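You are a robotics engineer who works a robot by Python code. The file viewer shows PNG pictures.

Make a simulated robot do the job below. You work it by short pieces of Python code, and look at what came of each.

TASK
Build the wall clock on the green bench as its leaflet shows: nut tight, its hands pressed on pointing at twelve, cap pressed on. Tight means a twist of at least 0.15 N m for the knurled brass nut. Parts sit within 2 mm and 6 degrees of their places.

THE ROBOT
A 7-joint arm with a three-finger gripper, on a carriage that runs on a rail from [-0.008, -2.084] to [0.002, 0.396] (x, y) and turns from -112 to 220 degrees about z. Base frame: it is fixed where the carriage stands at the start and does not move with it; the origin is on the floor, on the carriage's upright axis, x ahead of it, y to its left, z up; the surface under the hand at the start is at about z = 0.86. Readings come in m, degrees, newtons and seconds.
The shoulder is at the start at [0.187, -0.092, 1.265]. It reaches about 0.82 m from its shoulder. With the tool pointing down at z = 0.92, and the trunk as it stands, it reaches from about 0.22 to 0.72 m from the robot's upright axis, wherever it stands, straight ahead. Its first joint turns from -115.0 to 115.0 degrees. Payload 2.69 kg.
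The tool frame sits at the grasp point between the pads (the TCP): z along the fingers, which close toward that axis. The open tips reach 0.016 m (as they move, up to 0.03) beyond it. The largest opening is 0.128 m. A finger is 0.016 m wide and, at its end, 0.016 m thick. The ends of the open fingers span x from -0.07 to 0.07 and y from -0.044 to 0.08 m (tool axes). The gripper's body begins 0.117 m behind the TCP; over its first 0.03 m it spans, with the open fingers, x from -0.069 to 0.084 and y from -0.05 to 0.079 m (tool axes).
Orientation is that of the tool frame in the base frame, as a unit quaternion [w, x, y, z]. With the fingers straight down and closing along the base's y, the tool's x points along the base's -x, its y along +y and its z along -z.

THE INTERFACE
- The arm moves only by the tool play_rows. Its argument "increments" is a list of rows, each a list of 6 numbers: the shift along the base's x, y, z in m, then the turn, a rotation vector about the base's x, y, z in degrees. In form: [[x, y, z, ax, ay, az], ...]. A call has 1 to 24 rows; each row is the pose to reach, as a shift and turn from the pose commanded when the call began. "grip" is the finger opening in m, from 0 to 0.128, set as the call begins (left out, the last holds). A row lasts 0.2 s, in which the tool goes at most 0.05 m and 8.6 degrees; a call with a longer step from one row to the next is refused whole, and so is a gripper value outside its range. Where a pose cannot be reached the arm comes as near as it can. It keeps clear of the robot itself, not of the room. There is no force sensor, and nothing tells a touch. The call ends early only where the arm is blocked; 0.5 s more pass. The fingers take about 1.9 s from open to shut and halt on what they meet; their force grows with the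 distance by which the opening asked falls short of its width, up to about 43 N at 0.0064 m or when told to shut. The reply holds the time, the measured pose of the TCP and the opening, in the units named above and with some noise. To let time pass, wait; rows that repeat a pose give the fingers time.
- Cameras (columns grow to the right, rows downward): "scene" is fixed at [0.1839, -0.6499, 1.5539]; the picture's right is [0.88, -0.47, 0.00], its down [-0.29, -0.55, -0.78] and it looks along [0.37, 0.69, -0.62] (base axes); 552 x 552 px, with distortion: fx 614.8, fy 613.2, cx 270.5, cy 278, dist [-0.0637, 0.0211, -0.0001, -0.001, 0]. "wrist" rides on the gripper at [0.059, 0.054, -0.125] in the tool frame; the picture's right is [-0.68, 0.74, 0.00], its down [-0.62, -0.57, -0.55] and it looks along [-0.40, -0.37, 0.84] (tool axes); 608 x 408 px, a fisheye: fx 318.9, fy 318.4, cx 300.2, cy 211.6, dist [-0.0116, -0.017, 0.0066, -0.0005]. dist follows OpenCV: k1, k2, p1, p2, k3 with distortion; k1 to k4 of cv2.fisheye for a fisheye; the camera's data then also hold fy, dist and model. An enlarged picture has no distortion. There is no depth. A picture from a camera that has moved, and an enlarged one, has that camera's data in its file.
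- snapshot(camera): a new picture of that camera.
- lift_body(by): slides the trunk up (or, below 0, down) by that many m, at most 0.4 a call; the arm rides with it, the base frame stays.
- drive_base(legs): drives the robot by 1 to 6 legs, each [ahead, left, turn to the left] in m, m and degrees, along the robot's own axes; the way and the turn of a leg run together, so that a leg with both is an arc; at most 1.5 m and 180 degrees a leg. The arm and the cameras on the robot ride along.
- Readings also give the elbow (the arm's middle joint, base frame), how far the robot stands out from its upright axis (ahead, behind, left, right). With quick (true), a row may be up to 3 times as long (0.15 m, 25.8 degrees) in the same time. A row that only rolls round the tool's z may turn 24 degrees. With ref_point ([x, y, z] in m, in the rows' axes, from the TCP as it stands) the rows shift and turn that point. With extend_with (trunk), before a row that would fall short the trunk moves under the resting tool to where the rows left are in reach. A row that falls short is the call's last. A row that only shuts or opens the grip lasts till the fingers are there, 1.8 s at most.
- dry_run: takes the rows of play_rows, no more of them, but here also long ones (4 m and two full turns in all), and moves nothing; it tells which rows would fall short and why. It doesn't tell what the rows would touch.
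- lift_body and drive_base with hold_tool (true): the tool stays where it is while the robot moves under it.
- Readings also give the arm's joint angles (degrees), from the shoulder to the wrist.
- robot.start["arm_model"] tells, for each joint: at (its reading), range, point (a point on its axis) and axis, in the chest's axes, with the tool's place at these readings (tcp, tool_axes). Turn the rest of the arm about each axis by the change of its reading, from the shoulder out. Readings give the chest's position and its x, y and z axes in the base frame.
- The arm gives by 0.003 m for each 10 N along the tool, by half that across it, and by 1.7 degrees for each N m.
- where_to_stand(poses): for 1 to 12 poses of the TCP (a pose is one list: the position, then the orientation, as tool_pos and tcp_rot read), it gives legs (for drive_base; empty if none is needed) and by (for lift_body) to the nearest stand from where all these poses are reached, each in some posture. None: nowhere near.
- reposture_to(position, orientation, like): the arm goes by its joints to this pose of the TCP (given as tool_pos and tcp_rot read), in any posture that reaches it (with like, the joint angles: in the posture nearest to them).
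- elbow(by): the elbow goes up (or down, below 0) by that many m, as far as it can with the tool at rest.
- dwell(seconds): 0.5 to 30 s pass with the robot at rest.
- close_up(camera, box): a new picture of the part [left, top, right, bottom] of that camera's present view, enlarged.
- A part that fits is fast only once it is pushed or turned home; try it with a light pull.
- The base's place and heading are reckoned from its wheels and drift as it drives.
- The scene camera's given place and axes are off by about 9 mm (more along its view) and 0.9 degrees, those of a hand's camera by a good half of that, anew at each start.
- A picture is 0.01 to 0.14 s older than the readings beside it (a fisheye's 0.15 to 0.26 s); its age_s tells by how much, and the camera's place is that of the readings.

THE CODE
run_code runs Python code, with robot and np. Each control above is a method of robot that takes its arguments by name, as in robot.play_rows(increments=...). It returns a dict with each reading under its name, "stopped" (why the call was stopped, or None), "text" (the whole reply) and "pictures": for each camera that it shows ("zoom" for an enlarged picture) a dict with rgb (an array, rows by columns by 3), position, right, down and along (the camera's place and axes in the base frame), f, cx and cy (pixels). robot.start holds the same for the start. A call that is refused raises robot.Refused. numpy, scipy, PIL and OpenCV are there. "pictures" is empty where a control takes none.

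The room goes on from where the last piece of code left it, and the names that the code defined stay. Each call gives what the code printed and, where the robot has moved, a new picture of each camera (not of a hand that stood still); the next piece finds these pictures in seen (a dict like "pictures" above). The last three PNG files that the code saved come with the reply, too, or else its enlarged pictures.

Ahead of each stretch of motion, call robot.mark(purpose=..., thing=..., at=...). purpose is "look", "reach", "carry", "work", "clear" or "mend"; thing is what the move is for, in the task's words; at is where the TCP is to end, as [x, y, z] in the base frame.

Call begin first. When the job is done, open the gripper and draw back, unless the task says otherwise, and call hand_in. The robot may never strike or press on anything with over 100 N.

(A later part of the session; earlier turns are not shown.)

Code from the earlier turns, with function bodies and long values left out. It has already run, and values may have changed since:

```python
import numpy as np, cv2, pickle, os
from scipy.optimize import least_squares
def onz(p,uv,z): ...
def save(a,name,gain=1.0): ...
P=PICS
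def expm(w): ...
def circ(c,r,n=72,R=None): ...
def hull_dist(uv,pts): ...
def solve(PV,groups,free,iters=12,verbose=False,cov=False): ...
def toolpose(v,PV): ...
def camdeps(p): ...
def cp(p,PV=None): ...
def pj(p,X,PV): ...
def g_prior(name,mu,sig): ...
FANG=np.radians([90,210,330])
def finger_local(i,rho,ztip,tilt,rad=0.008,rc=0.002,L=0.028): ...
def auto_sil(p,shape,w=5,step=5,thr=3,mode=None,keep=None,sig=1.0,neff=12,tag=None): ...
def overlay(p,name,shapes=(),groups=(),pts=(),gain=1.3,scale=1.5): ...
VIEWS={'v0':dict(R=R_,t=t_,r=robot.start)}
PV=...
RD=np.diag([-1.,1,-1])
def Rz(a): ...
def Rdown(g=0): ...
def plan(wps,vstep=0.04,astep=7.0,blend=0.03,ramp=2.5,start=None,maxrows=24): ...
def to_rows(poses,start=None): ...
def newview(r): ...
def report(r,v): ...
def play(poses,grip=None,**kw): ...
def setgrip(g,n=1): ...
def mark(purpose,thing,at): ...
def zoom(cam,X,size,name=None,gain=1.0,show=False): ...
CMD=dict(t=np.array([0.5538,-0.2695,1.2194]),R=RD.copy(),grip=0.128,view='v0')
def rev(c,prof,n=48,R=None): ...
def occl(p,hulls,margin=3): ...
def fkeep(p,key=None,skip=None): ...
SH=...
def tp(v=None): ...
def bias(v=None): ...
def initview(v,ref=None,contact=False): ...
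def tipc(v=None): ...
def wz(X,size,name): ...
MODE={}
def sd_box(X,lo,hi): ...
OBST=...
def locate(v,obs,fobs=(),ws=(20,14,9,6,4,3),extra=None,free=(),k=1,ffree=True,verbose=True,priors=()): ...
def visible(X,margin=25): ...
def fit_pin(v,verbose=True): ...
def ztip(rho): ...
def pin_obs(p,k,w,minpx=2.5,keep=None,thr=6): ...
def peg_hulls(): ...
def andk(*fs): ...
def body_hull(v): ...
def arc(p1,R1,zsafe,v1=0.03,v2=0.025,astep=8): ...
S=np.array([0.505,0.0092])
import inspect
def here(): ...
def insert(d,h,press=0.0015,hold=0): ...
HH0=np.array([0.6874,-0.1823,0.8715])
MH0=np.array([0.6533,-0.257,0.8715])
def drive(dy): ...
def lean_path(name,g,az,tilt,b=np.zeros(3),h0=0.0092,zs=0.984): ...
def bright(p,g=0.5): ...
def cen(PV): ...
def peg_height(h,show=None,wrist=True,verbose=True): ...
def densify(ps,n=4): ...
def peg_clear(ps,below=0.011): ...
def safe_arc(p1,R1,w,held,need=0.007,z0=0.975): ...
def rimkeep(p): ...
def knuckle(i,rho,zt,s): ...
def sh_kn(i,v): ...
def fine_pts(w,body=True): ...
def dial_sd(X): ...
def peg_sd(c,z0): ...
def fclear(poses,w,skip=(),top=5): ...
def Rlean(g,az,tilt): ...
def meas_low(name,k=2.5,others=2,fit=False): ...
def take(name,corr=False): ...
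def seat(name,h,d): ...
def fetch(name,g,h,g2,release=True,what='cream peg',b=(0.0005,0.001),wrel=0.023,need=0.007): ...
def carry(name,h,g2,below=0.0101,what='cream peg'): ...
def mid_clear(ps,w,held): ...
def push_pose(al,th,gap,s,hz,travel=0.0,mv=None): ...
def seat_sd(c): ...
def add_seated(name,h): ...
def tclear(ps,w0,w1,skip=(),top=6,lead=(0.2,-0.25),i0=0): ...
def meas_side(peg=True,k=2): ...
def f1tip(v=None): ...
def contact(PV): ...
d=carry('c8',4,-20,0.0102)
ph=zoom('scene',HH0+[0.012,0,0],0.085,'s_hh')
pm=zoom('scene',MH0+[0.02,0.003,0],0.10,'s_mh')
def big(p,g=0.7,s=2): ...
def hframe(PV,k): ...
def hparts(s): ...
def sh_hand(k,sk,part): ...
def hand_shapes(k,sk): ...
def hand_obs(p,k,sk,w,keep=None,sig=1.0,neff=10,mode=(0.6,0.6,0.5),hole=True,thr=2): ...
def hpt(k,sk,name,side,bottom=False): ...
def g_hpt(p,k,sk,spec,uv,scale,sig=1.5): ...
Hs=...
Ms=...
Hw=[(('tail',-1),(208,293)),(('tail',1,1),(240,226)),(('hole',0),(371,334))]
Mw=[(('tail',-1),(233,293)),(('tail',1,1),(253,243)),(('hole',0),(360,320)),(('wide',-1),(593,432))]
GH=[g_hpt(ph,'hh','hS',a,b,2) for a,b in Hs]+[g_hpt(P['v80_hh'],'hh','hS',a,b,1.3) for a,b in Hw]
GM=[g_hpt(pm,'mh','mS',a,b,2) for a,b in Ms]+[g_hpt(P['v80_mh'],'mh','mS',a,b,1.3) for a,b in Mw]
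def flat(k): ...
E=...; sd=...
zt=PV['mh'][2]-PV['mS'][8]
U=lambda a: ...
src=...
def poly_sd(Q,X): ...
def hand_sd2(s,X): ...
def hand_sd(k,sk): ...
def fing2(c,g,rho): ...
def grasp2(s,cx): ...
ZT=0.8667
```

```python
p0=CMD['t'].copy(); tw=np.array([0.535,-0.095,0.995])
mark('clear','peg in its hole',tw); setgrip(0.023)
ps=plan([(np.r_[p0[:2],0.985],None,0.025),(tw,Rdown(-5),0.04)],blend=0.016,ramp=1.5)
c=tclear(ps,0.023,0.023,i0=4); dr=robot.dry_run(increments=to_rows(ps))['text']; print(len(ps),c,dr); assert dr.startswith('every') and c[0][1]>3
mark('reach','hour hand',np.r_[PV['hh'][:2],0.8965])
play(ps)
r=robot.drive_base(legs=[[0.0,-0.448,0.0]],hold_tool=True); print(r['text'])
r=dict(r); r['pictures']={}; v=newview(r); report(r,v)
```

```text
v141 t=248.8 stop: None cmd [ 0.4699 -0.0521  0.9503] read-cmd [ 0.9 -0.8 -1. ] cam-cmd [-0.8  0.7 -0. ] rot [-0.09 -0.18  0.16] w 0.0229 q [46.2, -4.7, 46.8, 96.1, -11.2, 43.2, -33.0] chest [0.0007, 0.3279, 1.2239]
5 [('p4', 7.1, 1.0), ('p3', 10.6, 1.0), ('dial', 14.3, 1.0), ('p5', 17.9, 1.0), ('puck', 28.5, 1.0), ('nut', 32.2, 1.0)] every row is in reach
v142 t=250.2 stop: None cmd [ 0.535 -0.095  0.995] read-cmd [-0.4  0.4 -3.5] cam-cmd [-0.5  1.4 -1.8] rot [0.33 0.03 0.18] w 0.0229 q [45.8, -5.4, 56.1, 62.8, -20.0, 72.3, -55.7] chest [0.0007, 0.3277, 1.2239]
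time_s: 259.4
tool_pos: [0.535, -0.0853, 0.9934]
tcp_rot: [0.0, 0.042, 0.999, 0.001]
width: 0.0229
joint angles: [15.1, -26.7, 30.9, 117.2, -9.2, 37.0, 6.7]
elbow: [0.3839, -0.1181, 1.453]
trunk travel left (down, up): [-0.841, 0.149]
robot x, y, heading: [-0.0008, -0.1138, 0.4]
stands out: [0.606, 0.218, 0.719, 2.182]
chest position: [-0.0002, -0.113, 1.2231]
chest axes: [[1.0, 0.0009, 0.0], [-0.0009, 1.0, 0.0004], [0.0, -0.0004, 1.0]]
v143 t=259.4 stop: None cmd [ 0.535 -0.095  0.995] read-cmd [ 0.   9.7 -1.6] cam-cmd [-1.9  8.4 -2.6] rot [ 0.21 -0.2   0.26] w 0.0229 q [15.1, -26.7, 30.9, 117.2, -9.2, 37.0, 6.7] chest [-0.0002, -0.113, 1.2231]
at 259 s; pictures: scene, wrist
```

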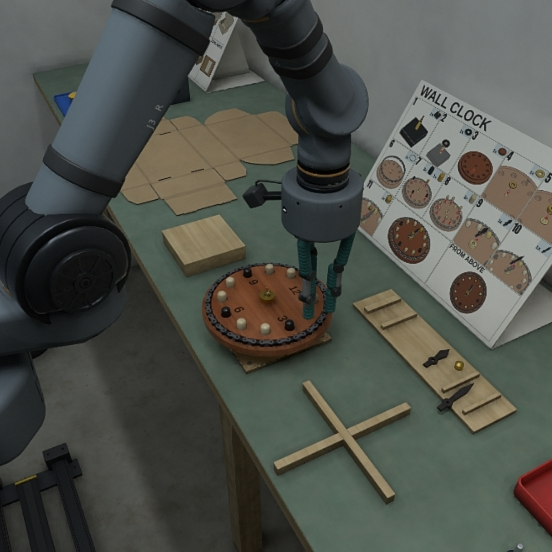

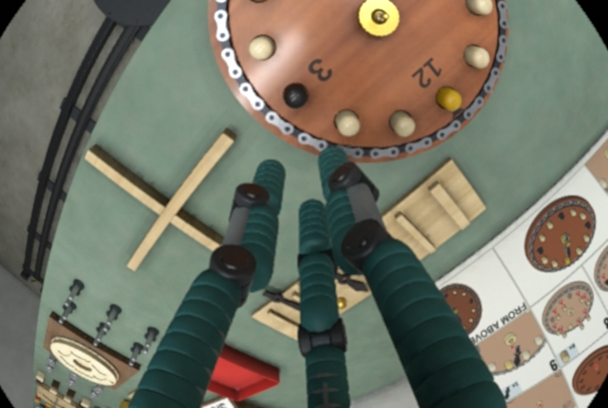

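```python
CMD['t']=np.array([0.535,-0.0855,0.9934]); VIEWS[v]['cmd']=(CMD['t'].copy(),CMD['R'].copy())
src='''
def meas_free(k=3,dial=True,wsize=0.17,contact=False,extra=None,free=(),priors=(),show=True,wc=None,hold=(),dfree=True):
    """locate the hand with the dial (ring pins, rim) as the landmark"""
    v=CMD['view']; initview(v,None,contact); tc=tipc(v)
    zoom('scene',tc+[0,0,0.003],0.095,v+'_sf'); wz(tc+[0,0,-0.002],0.07,'wf')
    ps_=zoom('scene',[S[0],S[1],0.915],0.24,v+'_sd'); pw=wz(np.r_[0.35*tc[:2]+0.65*S,0.92] if wc is None else wc,wsize,'d')
    H=[h() for h in hold]
    ks=andk(fkeep(ps_),occl(ps_,peg_hulls()+body_hull(v)+H,3)); kw=andk(fkeep(pw),occl(pw,peg_hulls()+H,3))
    def ex(w):
        G=[pin_obs(ps_,'ringJ',min(w,4),keep=ks),pin_obs(pw,'ringJ',min(w,12),keep=kw),
           auto_sil(ps_,SH['dJout'],w=min(w,4),step=8,thr=2,keep=andk(ks,lambda pts,N:N[:,1]>-0.3),sig=0.7,neff=12,tag=('s','out')),
           auto_sil(pw,SH['dJall'],w=w,step=8,thr=2,mode=(-0.8,0.6,0.3),keep=kw,sig=1.0,neff=8,tag=('w','all'))]
        return G+(extra(w) if extra else [])
    d0=PV['dJ'].copy(); rel=RING_REL.copy()
    pri=[g_prior('dJ',[d0[0],d0[1],0.9190,d0[3],0.0003,0.0003],[0.001,0.001,0.0001 if dfree is True else dfree,0.03,0.001,0.001]),
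         dict(f=lambda PV:(PV['ringJ']-PV['dJ']-rel)/np.array([0.0003,0.0003,0.0001,0.002,0.001,0.001]),deps=['dJ','ringJ'])]
    G=locate(v,{},[v+'_wf',v+'_sf'],extra=ex,free=['dJ','ringJ']+list(free),priors=pri+list(priors),k=k,verbose=False,ws=(20,14,10,6,4,3))
    b=bias(v); PV['dJ_'+v]=PV['dJ'].copy()
    print(v,'tip',tipc(v),'bias',(b[0]*1000).round(2),b[1].round(2),'dial',PV['dJ'][:3],np.degrees(PV['dJ'][3:]).round(2),'|',' '.join('%s:%d/%.1f'%(g['tag'][-1],len(g['pts']),np.median(abs(g['f'](PV)))) for g in G))
    if show: save(np.hstack([overlay(pw,None,[],G,gain=1.3,scale=1),overlay(P[v+'_sf'],None,[],G,gain=1.5,scale=608/552)[:608,:608]]),'o1')
    return v
'''
open('lib9.py','a').write(src); exec(src)
RING_REL=PV['ringJ']-PV['dJ']; print(RING_REL)
v=meas_free(k=4)
save(np.vstack([np.hstack([peg_height(h)[:400] for h in hs]) for hs in ((3,4,5,6),(7,8,9,10))]),'a')
```

```text
[-0.0003  0.0007  0.0011  0.0577  0.0006  0.0001]
v143 tip [ 0.5349 -0.0857  0.9634] bias [-0.14 -0.25 -0.84] [ 0.13 -0.12  0.38] dial [0.5054 0.0097 0.919 ] [0.08 0.   0.01] | 0:33/0.3 1:34/0.3 2:44/0.3 1:51/0.3 2:46/0.1 scene:68/0.1 wrist:42/0.1 out:77/0.1 all:88/0.1
hole 3 k2 off [-0.15  0.04] bottom z 0.9120 +-0.08 tilt [-0.  -0.7] scene:92/0.9 wrist:56/0.3
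hole 4 c8 off [-0.05 -0.06] bottom z 0.9123 +-0.07 tilt [ 0.3 -0.5] scene:93/0.4 wrist:34/0.2
hole 5 c6 off [-0.12  0.05] bottom z 0.9125 +-0.27 tilt [-0.2 -0.6] scene:94/0.4
hole 6 k1 off [-0.01  0.01] bottom z 0.9120 +-0.26 tilt [ 0. -0.] scene:91/0.6
hole 7 c7 off [ 0.02 -0.  ] bottom z 0.9126 +-0.24 tilt [0.1 0. ] scene:93/0.4
hole 8 c1 off [ 0.03 -0.01] bottom z 0.9123 +-0.23 tilt [ 0.1 -0. ] scene:89/0.4
hole 9 k3 off [ 0.04 -0.01] bottom z 0.9127 +-0.23 tilt [0.  0.2] scene:73/0.5
hole 10 c2 off [ 0.18 -0.09] bottom z 0.9126 +-0.22 tilt [0.4 0.6] scene:90/0.3
at 259 s; pictures: o1.png, a.png
```

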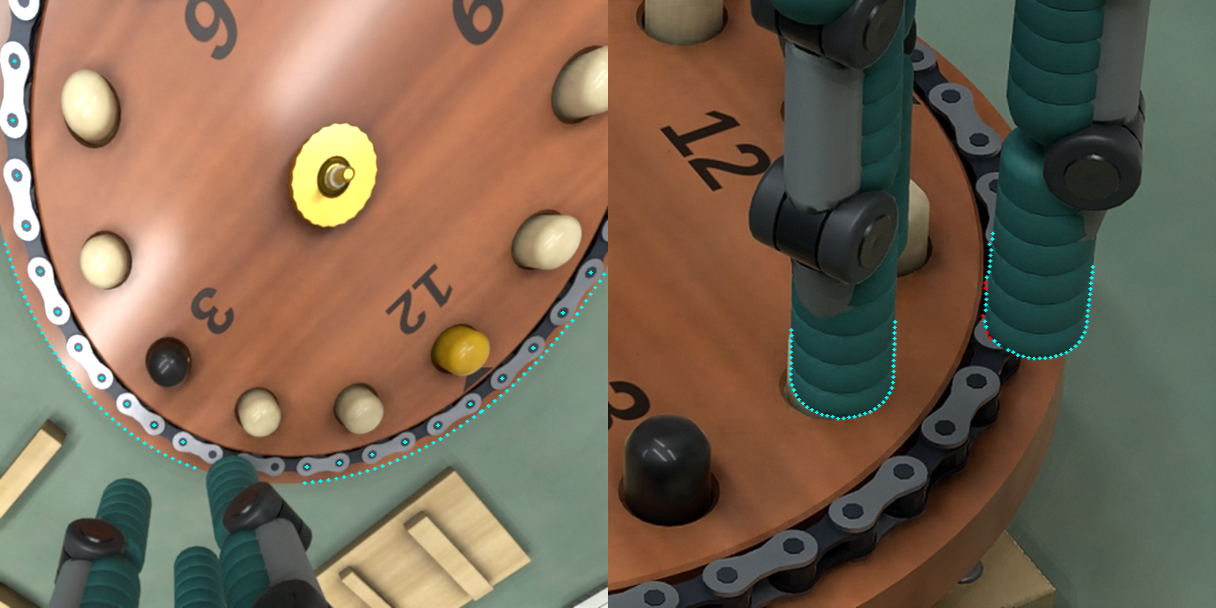

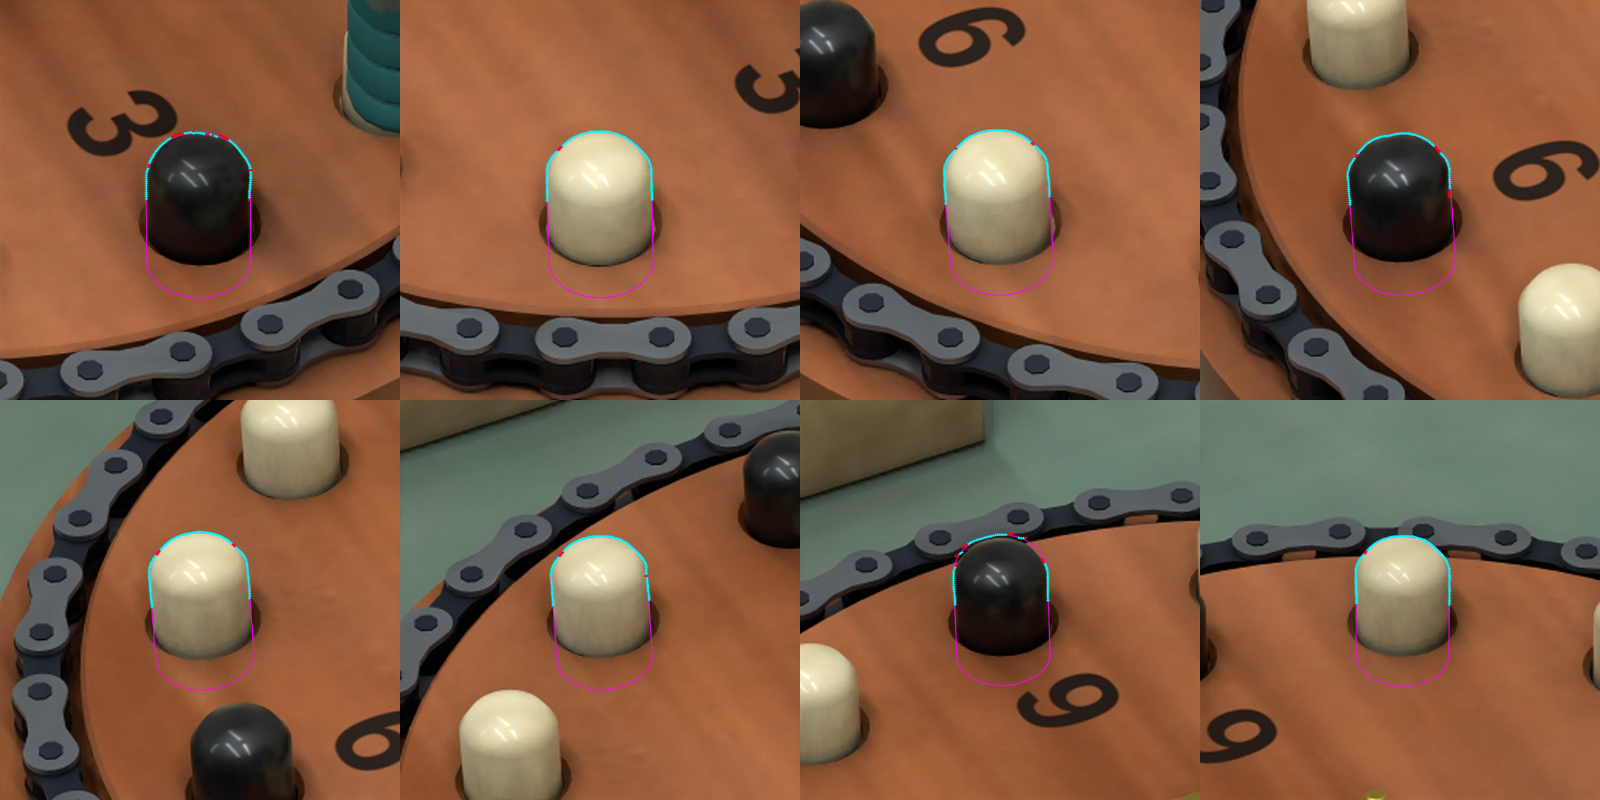

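```python
src='''
def hand_target(k,sk,cx,wo,sh=-0.0007):
    cy,g,rho_=grasp2(PV[sk],cx); R,t=hframe(PV,k); c=R@[cx,cy+sh,0]+t
    return c[:2],np.degrees(PV[k][3])+g,2*rho_-0.016
def cap_obs(p,w,keep=None):
    return auto_sil(p,SH['cap'],w=w,step=4,thr=2,mode=MODE.get('cap'),keep=keep,sig=1.0,neff=8,tag=(p['cam'],p['cam'][0]+'cap'))
def meas_hand(k,sk,kk=2.5,fit=True):
    v=CMD['view']; initview(v,None); tc=tipc(v); R,t=hframe(PV,k); c=t+R@[0.008,0,0]
    sf=zoom('scene',np.r_[c[:2],tc[2]+0.004],0.095,v+'_sf'); wf=wz(tc+[0,0,-0.002],0.075,'wf')
    pri=[g_prior(k,PV[k].copy(),[0.0004,0.0004,0.0003,0.01,0.001,0.001])]
    def ex(w):
        return hand_obs(wf,k,sk,w,keep=fkeep(wf))+hand_obs(sf,k,sk,min(w,6),keep=fkeep(sf))
    G=locate(v,{},[v+'_wf',v+'_sf'],extra=ex,k=kk,free=[k] if fit else [],priors=pri if fit else [],verbose=False,ws=(20,14,10,6,4,3))
    b=bias(v); print(v,'tip',tipc(v),'bias',(b[0]*1000).round(2),b[1].round(2),k,PV[k][:3],np.degrees(PV[k][3:]).round(2),'|',' '.join('%s:%d/%.1f'%(g['tag'][-1],len(g['pts']),np.median(abs(g['f'](PV)))) for g in G))
    save(np.hstack([overlay(wf,None,hand_shapes(k,sk),G,gain=1.2,scale=1.25),overlay(sf,None,hand_shapes(k,sk),G,gain=1.5,scale=760/552)[:760,:760]]),'o1'); return v
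'''
open('lib9.py','a').write(src); exec(src)
cxy,gam,wg=hand_target('hh','hS',0.0005,0.028); print(cxy,gam,wg)
t1=np.r_[cxy+[-0.0008,0.0012],0.8745+ztip(0.022)]; R1=Rdown(gam)
ps=plan([(np.r_[t1[:2]+[-0.002,0.002],0.96],R1,0.045),(t1,R1,0.022)],blend=0.035,ramp=2)
c=tclear(ps,0.023,0.028); dr=robot.dry_run(increments=to_rows(ps))['text']; print(len(ps),c,dr); assert dr.startswith('every') and c[0][1]>3
mark('reach','hour hand',np.r_[cxy,ZT+0.0298])
play(ps+[ps[-1]]*2,0.028)
v=meas_hand('hh','hS',kk=3)
```

```text
[ 0.6896 -0.186 ] 5.285713753217843 0.021762970462649633
9 [('cap', 3.7, 8.75), ('hh', 5.1, 8.75), ('tray', 7.8, 8.75), ('table', 14.9, 8.75), ('railA', 28.7, 8.75), ('mh', 30.0, 8.75)] every row is in reach
v144 t=261.6 stop: None cmd [ 0.6888 -0.1848  0.9042] read-cmd [-1.  -0.5 -0.9] cam-cmd [ 0.2 -0.1 -1.7] rot [ 0.16 -0.06  0.25] w 0.0274 q [15.7, -11.9, 66.6, 63.3, -15.6, 58.7, -25.1] chest [-0.0001, -0.1126, 1.2231]
v144 tip [ 0.6891 -0.1849  0.8716] bias [ 0.32 -0.07 -3.1 ] [-0.03 -0.08  0.33] hh [ 0.6883 -0.1819  0.8704] [8.79 0.   0.01] | 0:30/0.3 1:35/0.2 2:41/0.4 0:24/0.2 1:36/0.2 2:42/0.2 wtail:61/0.4 whub:42/0.5 wblade:10/0.1 stail:16/0.4
at 262 s; pictures: scene, wrist, o1.png
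```

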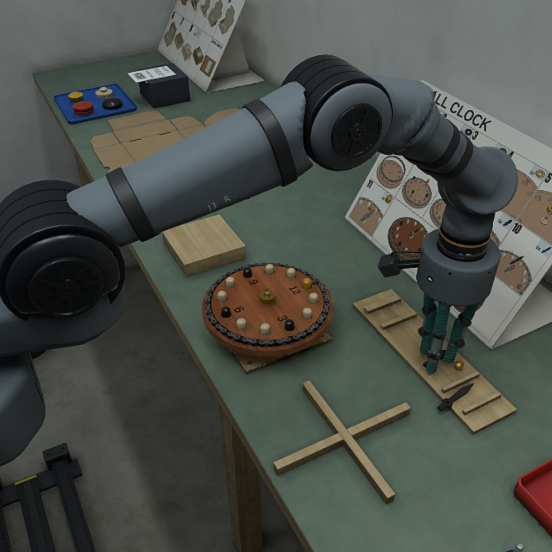

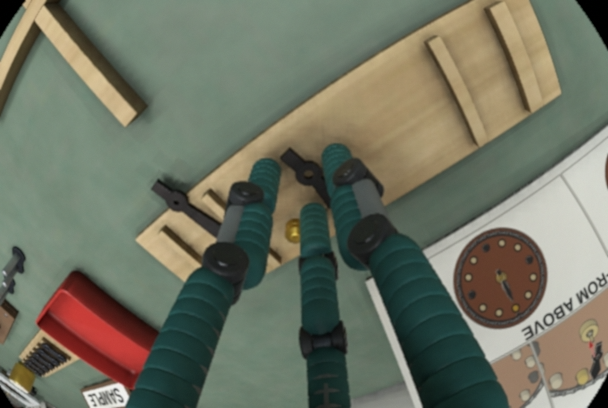

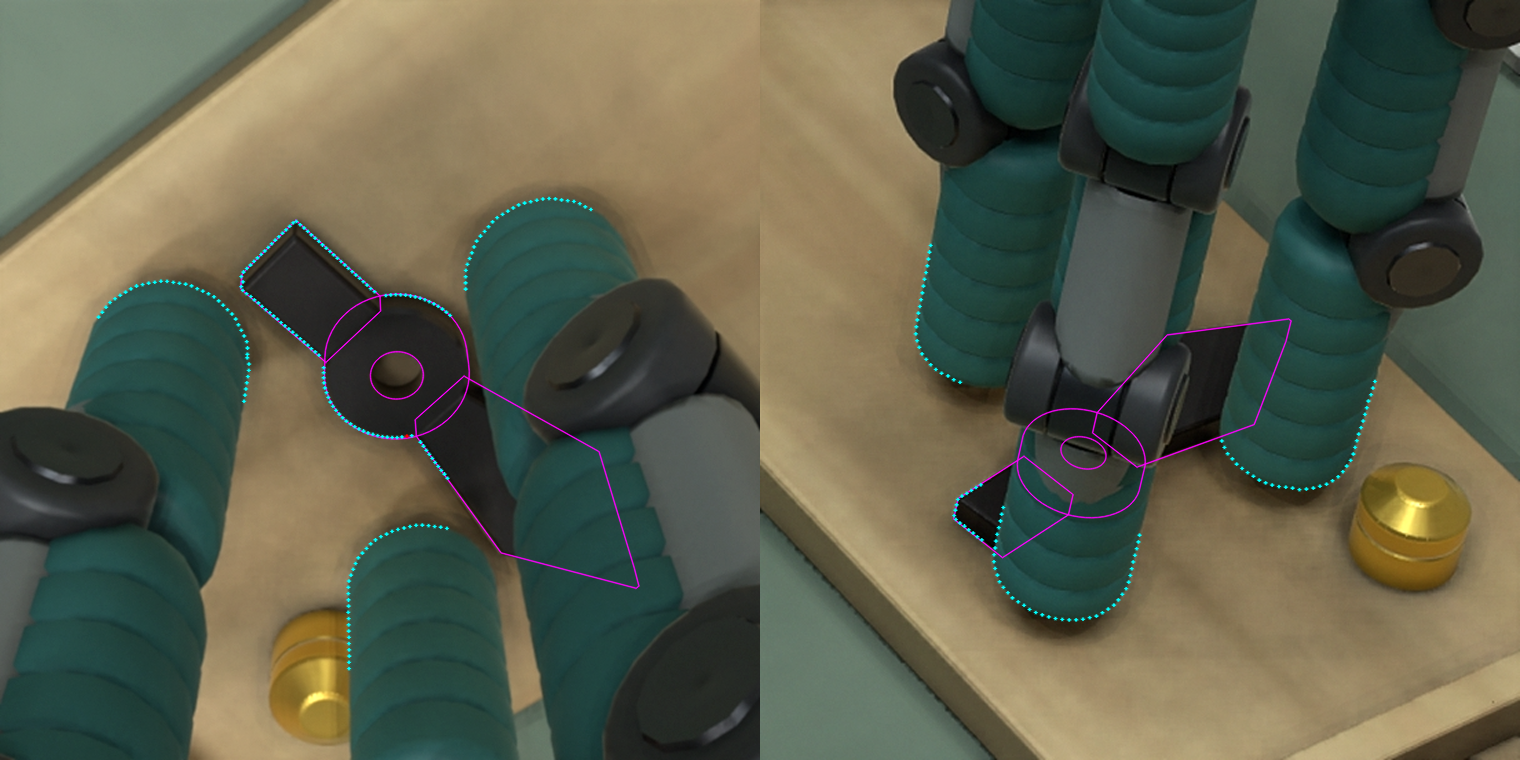

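```python
dl=np.r_[cxy+[0,0.0003],0.8663]-tipc(); print(dl*1000)
t0=CMD['t'].copy(); R=CMD['R'].copy()
play([(t0+dl*[1,1,0.45],R),(t0+dl,R),(t0+dl,R),(t0+dl,R)])
v=meas_hand('hh','hS',kk=4)
print('tips above tray',(tipc()[2]-(PV['hh'][2]-PV['hS'][8]))*1000)
Rh_,th_=hframe(PV,'hh'); Rt,tt=tp(v); f=PV['f_'+v]
F=np.array([tt+Rt@[f[0]*np.cos(a),f[0]*np.sin(a),f[1]] for a in FANG]); L=(F-th_)@Rh_; print((L*1000).round(1),((hand_sd2(PV['hS'],L[:,:2])-0.008)*1000).round(1))
```

```text
[ 0.4393 -0.8136 -5.2756]
v145 t=262.5 stop: None cmd [ 0.6892 -0.1856  0.8989] read-cmd [-2.1 -0.2 -0.5] cam-cmd [-1.2 -1.  -0.3] rot [ 0.17 -0.08  0.28] w 0.0274 q [15.6, -11.8, 67.4, 62.7, -15.6, 58.5, -25.1] chest [-0.0002, -0.1125, 1.2231]
v145 tip [ 0.6895 -0.1856  0.8683] bias [ 0.27 -0.02 -1.06] [ 0.04 -0.06  0.4 ] hh [ 0.6882 -0.1818  0.8704] [8.85 0.   0.01] | 0:30/0.3 1:36/0.2 2:41/0.4 0:24/0.2 1:36/0.4 2:41/0.4 wtail:62/0.4 whub:41/0.5 wblade:9/0.1 stail:16/1.0
tips above tray 1.5258094574297498
[[  1.9  17.8  -2.1]
 [ 19.  -15.9  -2.1]
 [-18.7 -13.8  -2.1]] [2.6 1.3 1.9]
at 263 s; pictures: scene, wrist, o1.png
```

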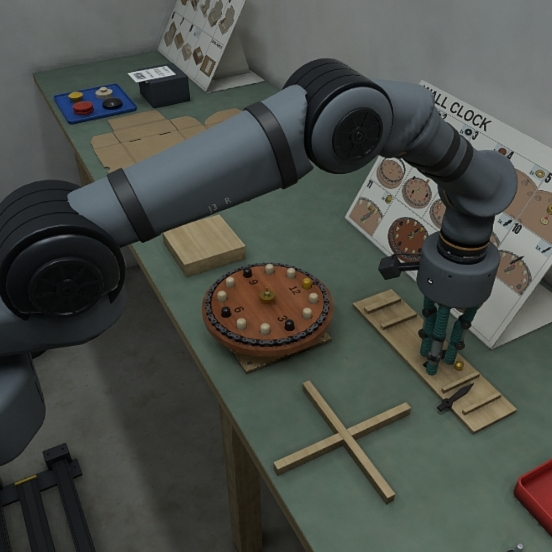

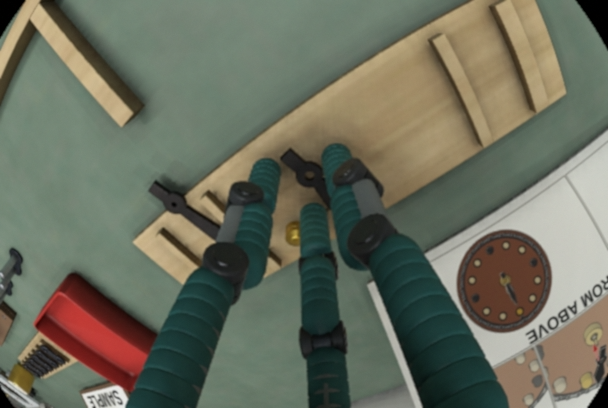

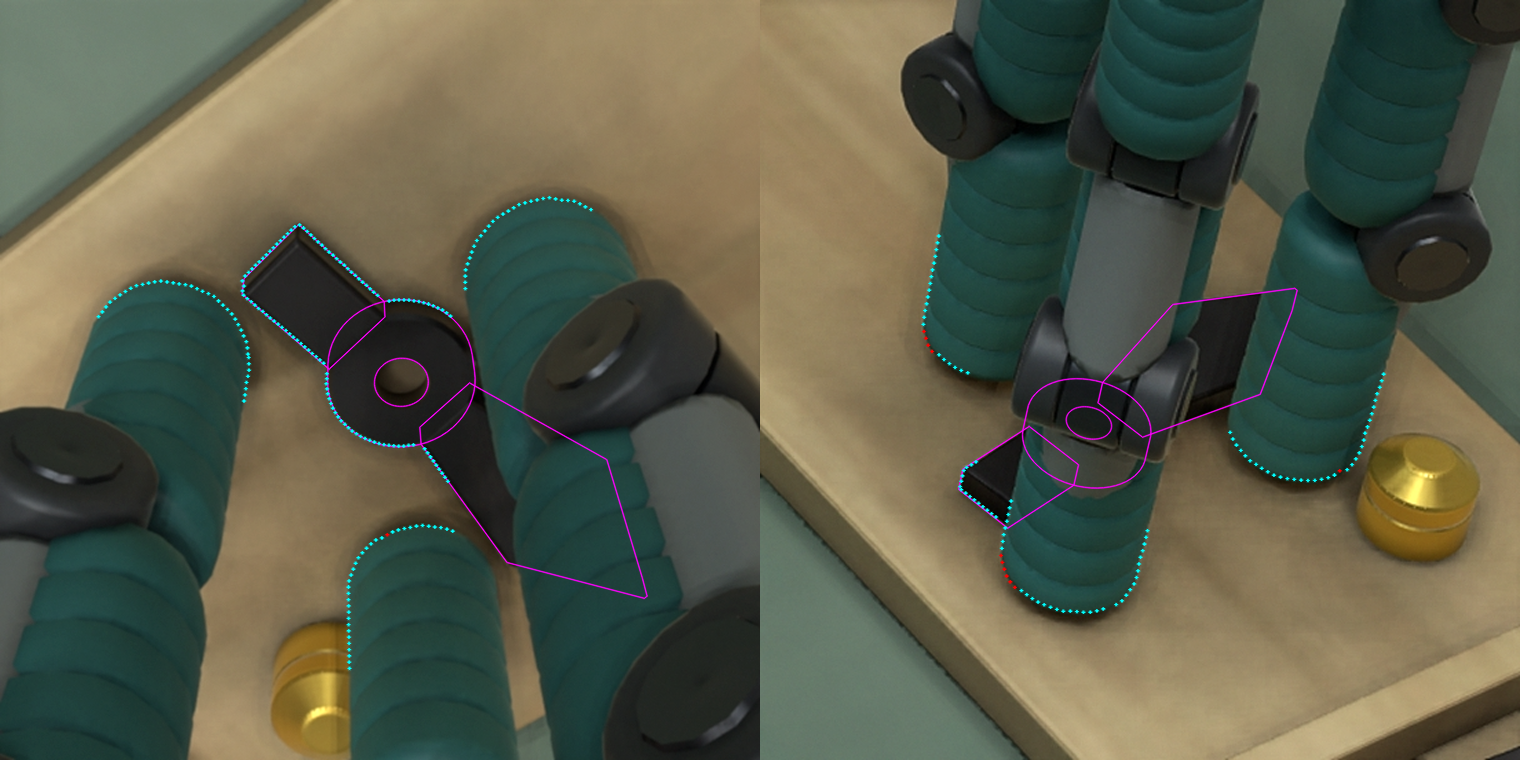

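```python
t0=CMD['t']+[0,-0.0004,-0.0015]
play([(t0,R)]*2)
v=meas_hand('hh','hS',kk=4)
print('tips above tray',(tipc()[2]-(PV['hh'][2]-PV['hS'][8]))*1000)
```

```text
v146 t=263.0 stop: None cmd [ 0.6892 -0.186   0.8974] read-cmd [-0.4 -0.2 -0.9] cam-cmd [-0.7  0.6  1.4] rot [ 0.08 -0.12  0.33] w 0.0274 q [15.6, -11.8, 67.5, 62.7, -15.5, 58.3, -25.0] chest [-0.0001, -0.1125, 1.2231]
v146 tip [ 0.6895 -0.1856  0.8672] bias [ 0.08  0.29 -0.66] [ 0.13 -0.39  0.39] hh [ 0.6883 -0.1818  0.8704] [8.78 0.01 0.02] | 0:30/0.2 1:36/0.5 2:41/0.4 0:23/0.3 1:36/0.4 2:31/0.4 wtail:59/0.3 whub:40/0.5 wblade:8/0.0 stail:14/0.3
tips above tray 0.3468313683879787
at 263 s; pictures: scene, wrist, o1.png
```

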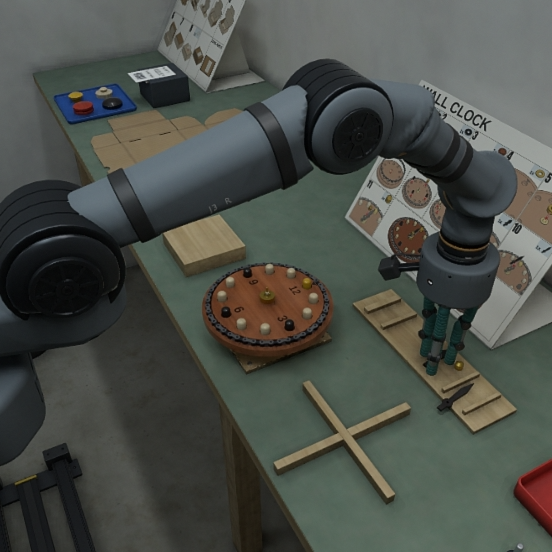

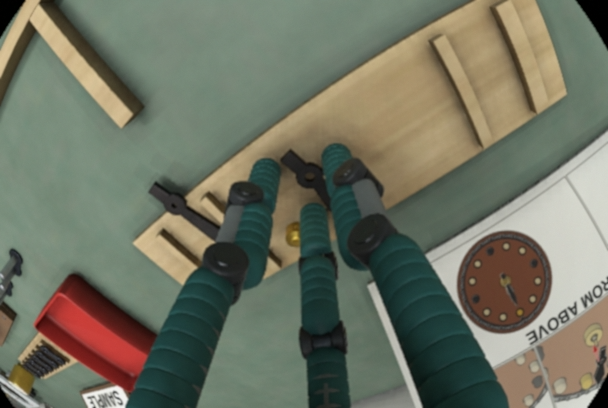

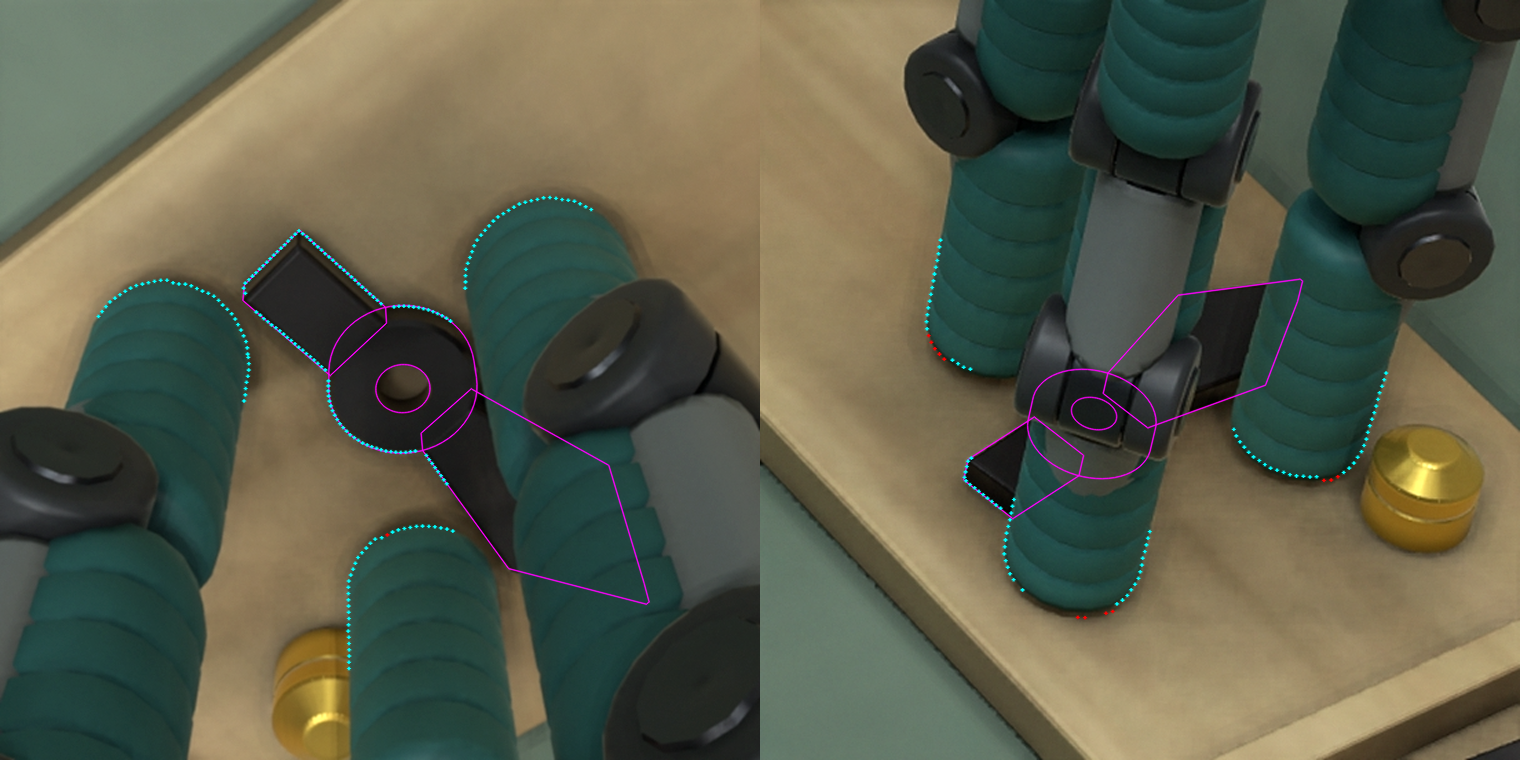

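```python
play([(CMD['t']+[0,0,-0.0005],R)]*3,0.017)
PV['hh_tray']=PV['hh'].copy()
src='''
def meas_held(k,sk,kk=3,sig=(0.002,0.002,0.001,0.06,0.03,0.03)):
    v=CMD['view']; initview(v,None); tc=tipc(v); R,t=hframe(PV,k); c=t+R@[0.008,0,0]
    sf=zoom('scene',np.r_[c[:2],tc[2]+0.004],0.095,v+'_sf'); wf=wz(tc+[0,0,-0.002],0.075,'wf')
    cw=wz(PV['cap'][:3]-[0,0,0.006],0.06,'cap') if visible(PV['cap'][:3]) else None
    pri=[g_prior(k,PV[k].copy(),sig)]
    def ex(w):
        G=hand_obs(wf,k,sk,w,keep=fkeep(wf))+hand_obs(sf,k,sk,min(w,10),keep=fkeep(sf))
        if cw is not None: G.append(cap_obs(cw,min(w,10),fkeep(cw)))
        return G
    G=locate(v,{},[v+'_wf',v+'_sf'],extra=ex,k=kk,free=[k],priors=pri,verbose=False,ws=(20,14,10,6,4,3))
    b=bias(v); print(v,'tip',tipc(v),'bias',(b[0]*1000).round(2),b[1].round(2),k,PV[k][:3],np.degrees(PV[k][3:]).round(2),'|',' '.join('%s:%d/%.1f'%(g['tag'][-1],len(g['pts']),np.median(abs(g['f'](PV)))) for g in G))
    save(np.hstack([overlay(wf,None,hand_shapes(k,sk),G,gain=1.2,scale=1.25),overlay(sf,None,hand_shapes(k,sk),G,gain=1.5,scale=760/552)[:760,:760]]),'o1'); return v
def in_tool(k,v=None):
    Rt,tt=tp(v or CMD['view']); R,t=hframe(PV,k); return Rt.T@R, Rt.T@(t-tt)
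def set_from_tool(k,rel,Rt,tt):
    R=Rt@rel[0]; t=tt+Rt@rel[1]; z=R[:,2]; tv=np.cross([0,0,1],z); Ry=expm(tv).T@R
    PV[k]=np.r_[t,np.arctan2(Ry[1,0],Ry[0,0]),tv[0],tv[1]]
'''
open('lib9.py','a').write(src); exec(src)
v=meas_held('hh','hS'); HREL=in_tool('hh'); print(HREL[1]*1000,PV['f_'+v],CMD['last']['width'])
```

```text
v147 t=264.2 stop: None cmd [ 0.6892 -0.186   0.8969] read-cmd [ 0.   1.  -0.7] cam-cmd [-1.3 -0.7 -0.5] rot [ 0.06 -0.15  0.34] w 0.0216 q [15.6, -11.8, 67.5, 62.9, -15.5, 58.0, -24.9] chest [-0.0001, -0.1125, 1.223]
v147 tip [ 0.6895 -0.1858  0.8657] bias [ 0.16  0.22 -2.17] [ 0.04 -0.2   0.14] hh [ 0.6879 -0.1822  0.8707] [12.27  1.3   2.2 ] | 0:31/0.2 1:29/0.4 2:33/0.4 0:21/0.1 1:30/0.4 2:41/0.7 wtail:25/0.8 whub:33/0.4 stail:16/0.4
[ 1.2343  3.6789 24.0518] [0.0181 0.0291 0.0189] 0.0216
at 264 s; pictures: scene, wrist, o1.png
```

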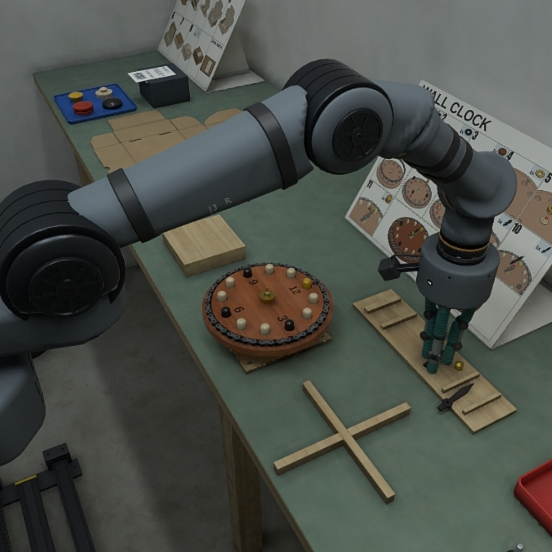

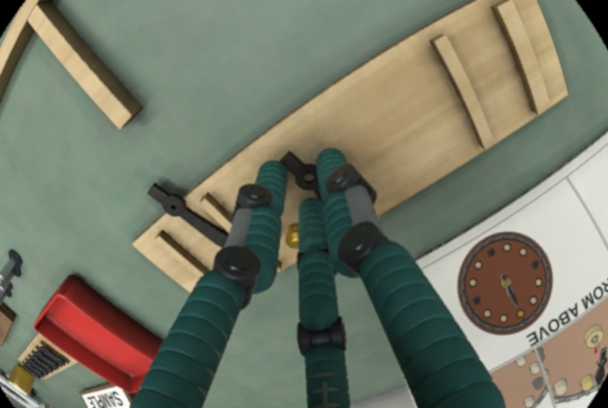

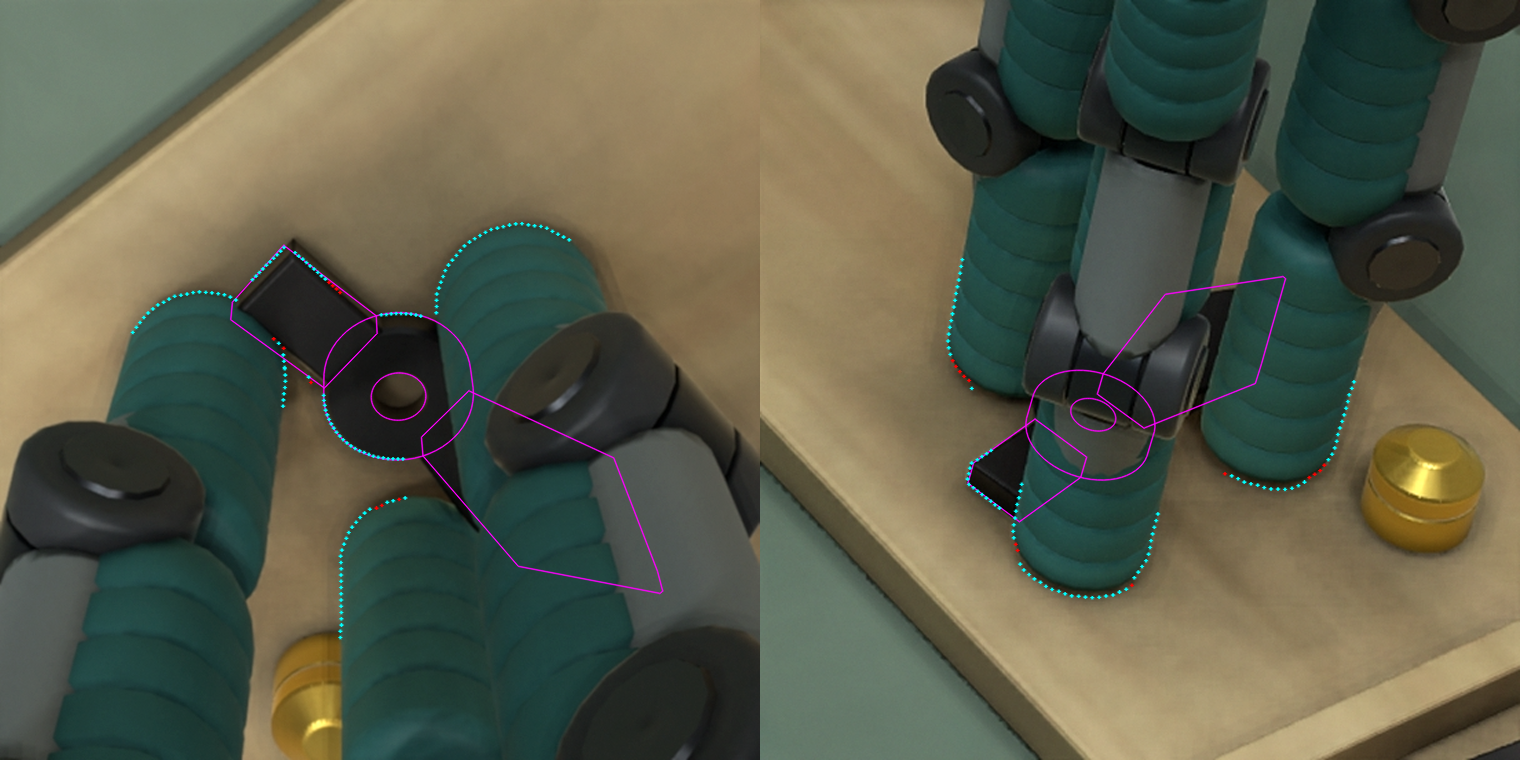

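```python
src='''
def tight_hulls(v):
    f=PV['f_'+v]; R,t=toolpose(v,PV); out=[]; ez=np.array([0,0,1.])
    for i in range(3):
        e=np.array([np.cos(FANG[i]),np.sin(FANG[i]),0]); tq=np.cross(ez,e); rho,zt=f[0],f[1]
        A=finger_local(i,rho,zt,f[2],0.0081,0.002,0.037)
        K=rev((rho+0.0078)*e+(zt-0.040)*ez,[(0.0078,-0.0095),(0.0078,0.0095)],20,np.c_[ez,e,tq])
        Gy=np.vstack([circ((rho+0.003)*e+(zt-0.024)*ez,0.006,12),circ((rho+0.007)*e+(zt-0.036)*ez,0.0065,12)])
        M=np.vstack([circ((rho+0.001)*e+(zt-z)*ez,0.0088,16) for z in (0.042,0.078)]+[circ((rho+0.009)*e+(zt-z)*ez,0.007,16) for z in (0.042,0.078)])
        K2=rev((rho+0.009)*e+(zt-0.080)*ez,[(0.009,-0.011),(0.009,0.011)],20,np.c_[ez,e,tq])
        C=np.vstack([circ((rho+0.004)*e+(zt-0.08)*ez,0.012,16),circ(0.03*e-0.112*ez,0.013,16)])
        out+=[X@R.T+t for X in (A,K,Gy,M,K2,C)]
    return out
def tkeep(p,m=4): return occl(p,tight_hulls(p['view']),m)
def hole_obs(p,k,sk,w,keep,mode=(0.6,0.6,0.5)):
    """the bright patch seen through the hub's hole: bounded by the top rim on one side and the bottom rim on the other"""
    G=[]; R,t=hframe(PV,k); T=PV[sk][8]
    def rim(dz):
        def fn(PV):
            R,t=hframe(PV,k); return circ([0,0,-dz*PV[sk][8]],PV[sk][1],48)@R.T+t
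        return fn,[k,sk]
    for a,b in ((0,1),(1,0)):
        Ho=pj(p,rim(b)[0](PV),PV)
        g=auto_sil(p,rim(a),w=w,step=3,thr=2,mode=tuple(-np.array(mode)),keep=andk(keep,lambda pts,N,Ho=Ho:hull_dist(Ho,pts)<-2),sig=1.0,neff=5,tag=(p['cam'],p['cam'][0]+'hole%d'%a))
        if g: G.append(g)
    return G
'''
open('lib9.py','a').write(src); exec(src)
v=CMD['view']; wf=P[v+'_wf']; sf=P[v+'_sf']
PV['hh']=PV['hh_tray'].copy(); initview(v,'v146'); PV['f_'+v]=np.array([0.0181,0.0291,0.019])
cw=wz(PV['cap'][:3]-[0,0,0.006],0.06,'cap')
pri=[g_prior('hh',PV['hh'].copy(),[0.001,0.001,0.0002,0.03,0.005,0.005])]
ex=lambda w:hand_obs(wf,'hh','hS',w,keep=tkeep(wf))+hand_obs(sf,'hh','hS',w,keep=tkeep(sf))+hole_obs(wf,'hh','hS',w,tkeep(wf))+[cap_obs(cw,w,tkeep(cw))]
G=locate(v,{},[v+'_wf',v+'_sf'],extra=ex,k=3,free=['hh'],priors=pri,verbose=True,ws=(10,8,6,4,3))
print(PV['hh'][:3],np.degrees(PV['hh'][3:])); HREL=in_tool('hh'); print(HREL[1]*1000)
save(np.hstack([overlay(wf,None,hand_shapes('hh','hS')+tight_hulls(v),G,gain=1.2,scale=1.25),overlay(sf,None,hand_shapes('hh','hS')+tight_hulls(v),G,gain=1.5,scale=760/552)[:760,:760]]),'o1')
```

```text
v147 bias [-0.25 -0.11 -1.11] [-0.02 -0.48  0.16] sd [0.11 0.14 0.14] f [0.0181 0.0292 0.0204] tip [ 0.6892 -0.1861  0.8667]
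  mad 0:30/0.3 1:29/0.4 2:33/0.3 0:21/0.2 1:28/0.9 2:42/0.9 wtail:45/0.4 whub:36/0.5 wblade:7/0.1 stail:25/0.4 whole0:12/0.1 whole1:13/2.1 wcap:61/0.4
[ 0.688  -0.1828  0.8708] [ 8.8688 -0.0132  0.1045]
[ 0.8049  3.4041 25.0487]
at 264 s; pictures: o1.png
```

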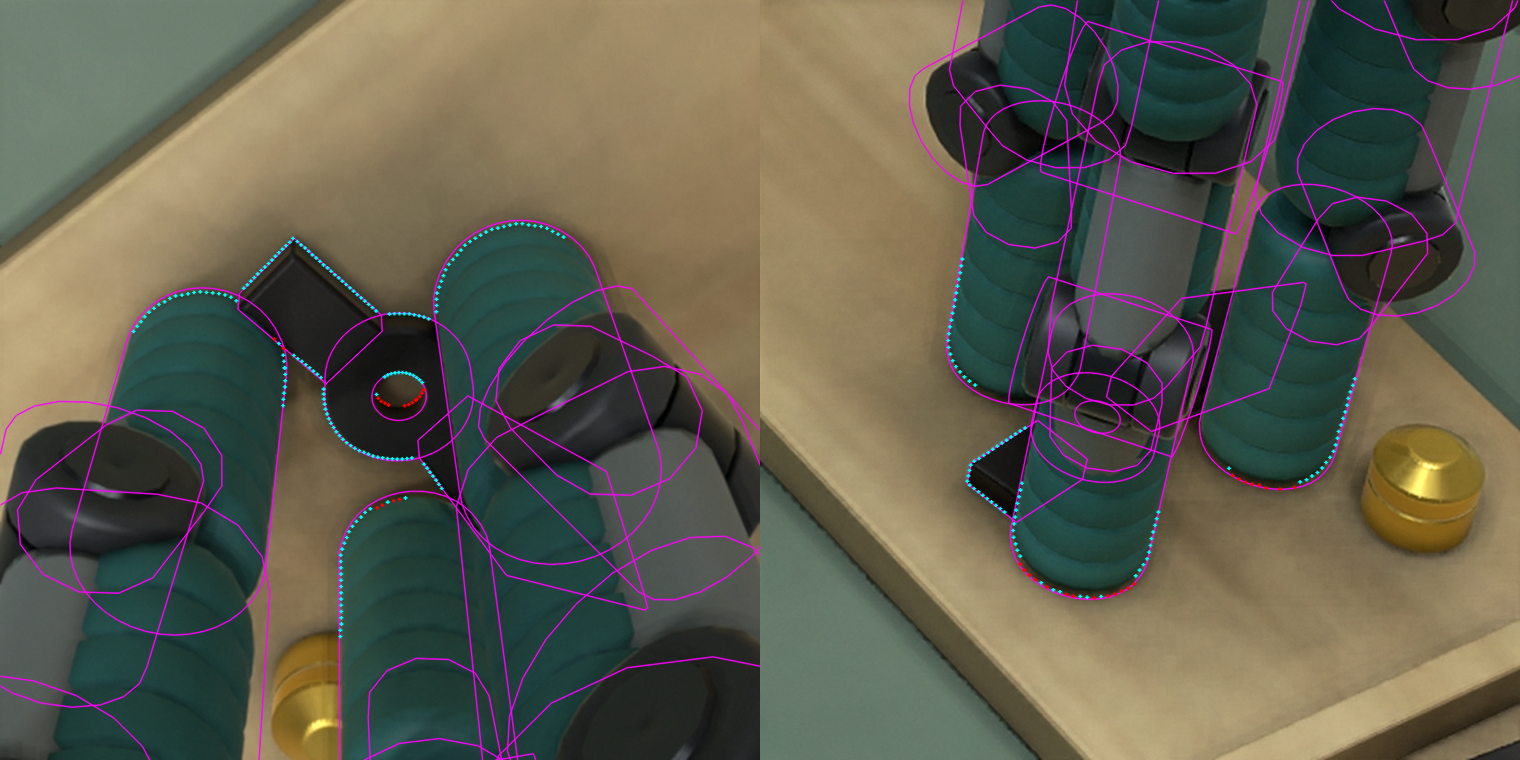

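```python
OBST.pop('hh')
src='''
def pose_for(rel,hub,yaw):
    """tool pose that puts the held hand level, its hub's top centre at hub, pointing along yaw"""
    R=Rz(yaw)@rel[0].T; return np.asarray(hub)-R@rel[1],R
def level_pose(rel,hub,yaw):
    """the same with the tool upright"""
    x=RD@rel[0][:,0]; R=Rdown(yaw-np.degrees(np.arctan2(x[1],x[0]))); return np.asarray(hub)-R@rel[1],R
def held_clear(ps,rel,sk,top=5):
    Pp=hparts(PV[sk]); Q=np.vstack([Pp['tail'],Pp['hub'][::5],Pp['blade'],0.5*(Pp['blade']+np.roll(Pp['blade'],1,0)),[[0,0]]]); L=np.c_[Q,np.full(len(Q),-PV[sk][8])]@rel[0].T+rel[1]; out={}
    for i,(t,R) in enumerate(densify(ps)):
        X=L@R.T+t
        for k,f in OBST.items():
            d=f(X).min()
            if k not in out or d<out[k][0]: out[k]=(d,i/4)
    return [(k,round(float(d)*1000,1),i) for k,(d,i) in sorted(out.items(),key=lambda a:a[1][0])[:top]]
'''
open('lib9.py','a').write(src); exec(src)
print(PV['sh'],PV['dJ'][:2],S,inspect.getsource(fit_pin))
SX=PV['dJ'][:2]+[-0.0002,0.0]
t1,R1=level_pose(HREL,np.r_[SX,0.9461+0.0036+0.0048],np.degrees(PV['dJ'][3]))
ps=arc(t1,R1,0.992)
c=fclear(densify(ps),0.0216,top=5,skip=('tray',)); hc=held_clear(ps,HREL,'hS',6); dr=robot.dry_run(increments=to_rows(ps))['text']; print(t1,len(ps),c,hc,dr)
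print([np.round(p[0],3).tolist() for p in ps])
```

```text
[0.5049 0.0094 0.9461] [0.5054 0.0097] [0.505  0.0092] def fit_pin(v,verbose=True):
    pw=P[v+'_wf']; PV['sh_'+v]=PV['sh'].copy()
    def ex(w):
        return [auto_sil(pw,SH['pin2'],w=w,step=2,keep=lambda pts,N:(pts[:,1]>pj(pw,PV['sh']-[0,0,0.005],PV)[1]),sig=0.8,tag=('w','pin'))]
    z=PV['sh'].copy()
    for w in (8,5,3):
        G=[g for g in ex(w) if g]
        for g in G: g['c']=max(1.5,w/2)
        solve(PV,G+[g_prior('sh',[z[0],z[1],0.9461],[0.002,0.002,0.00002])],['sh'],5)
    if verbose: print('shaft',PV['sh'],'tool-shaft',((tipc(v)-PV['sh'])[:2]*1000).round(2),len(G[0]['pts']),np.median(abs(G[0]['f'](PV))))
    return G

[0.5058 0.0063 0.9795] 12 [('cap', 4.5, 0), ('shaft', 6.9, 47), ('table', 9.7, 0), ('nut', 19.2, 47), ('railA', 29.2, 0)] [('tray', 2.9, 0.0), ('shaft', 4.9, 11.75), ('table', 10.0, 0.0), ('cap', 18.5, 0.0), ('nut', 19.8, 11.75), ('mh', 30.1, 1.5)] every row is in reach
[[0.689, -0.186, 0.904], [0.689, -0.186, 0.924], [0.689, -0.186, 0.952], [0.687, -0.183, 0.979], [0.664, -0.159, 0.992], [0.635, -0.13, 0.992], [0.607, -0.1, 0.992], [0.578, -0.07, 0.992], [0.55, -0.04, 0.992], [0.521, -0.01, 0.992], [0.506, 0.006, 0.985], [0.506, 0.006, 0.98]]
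at 264 s; pictures: scene, wrist
```

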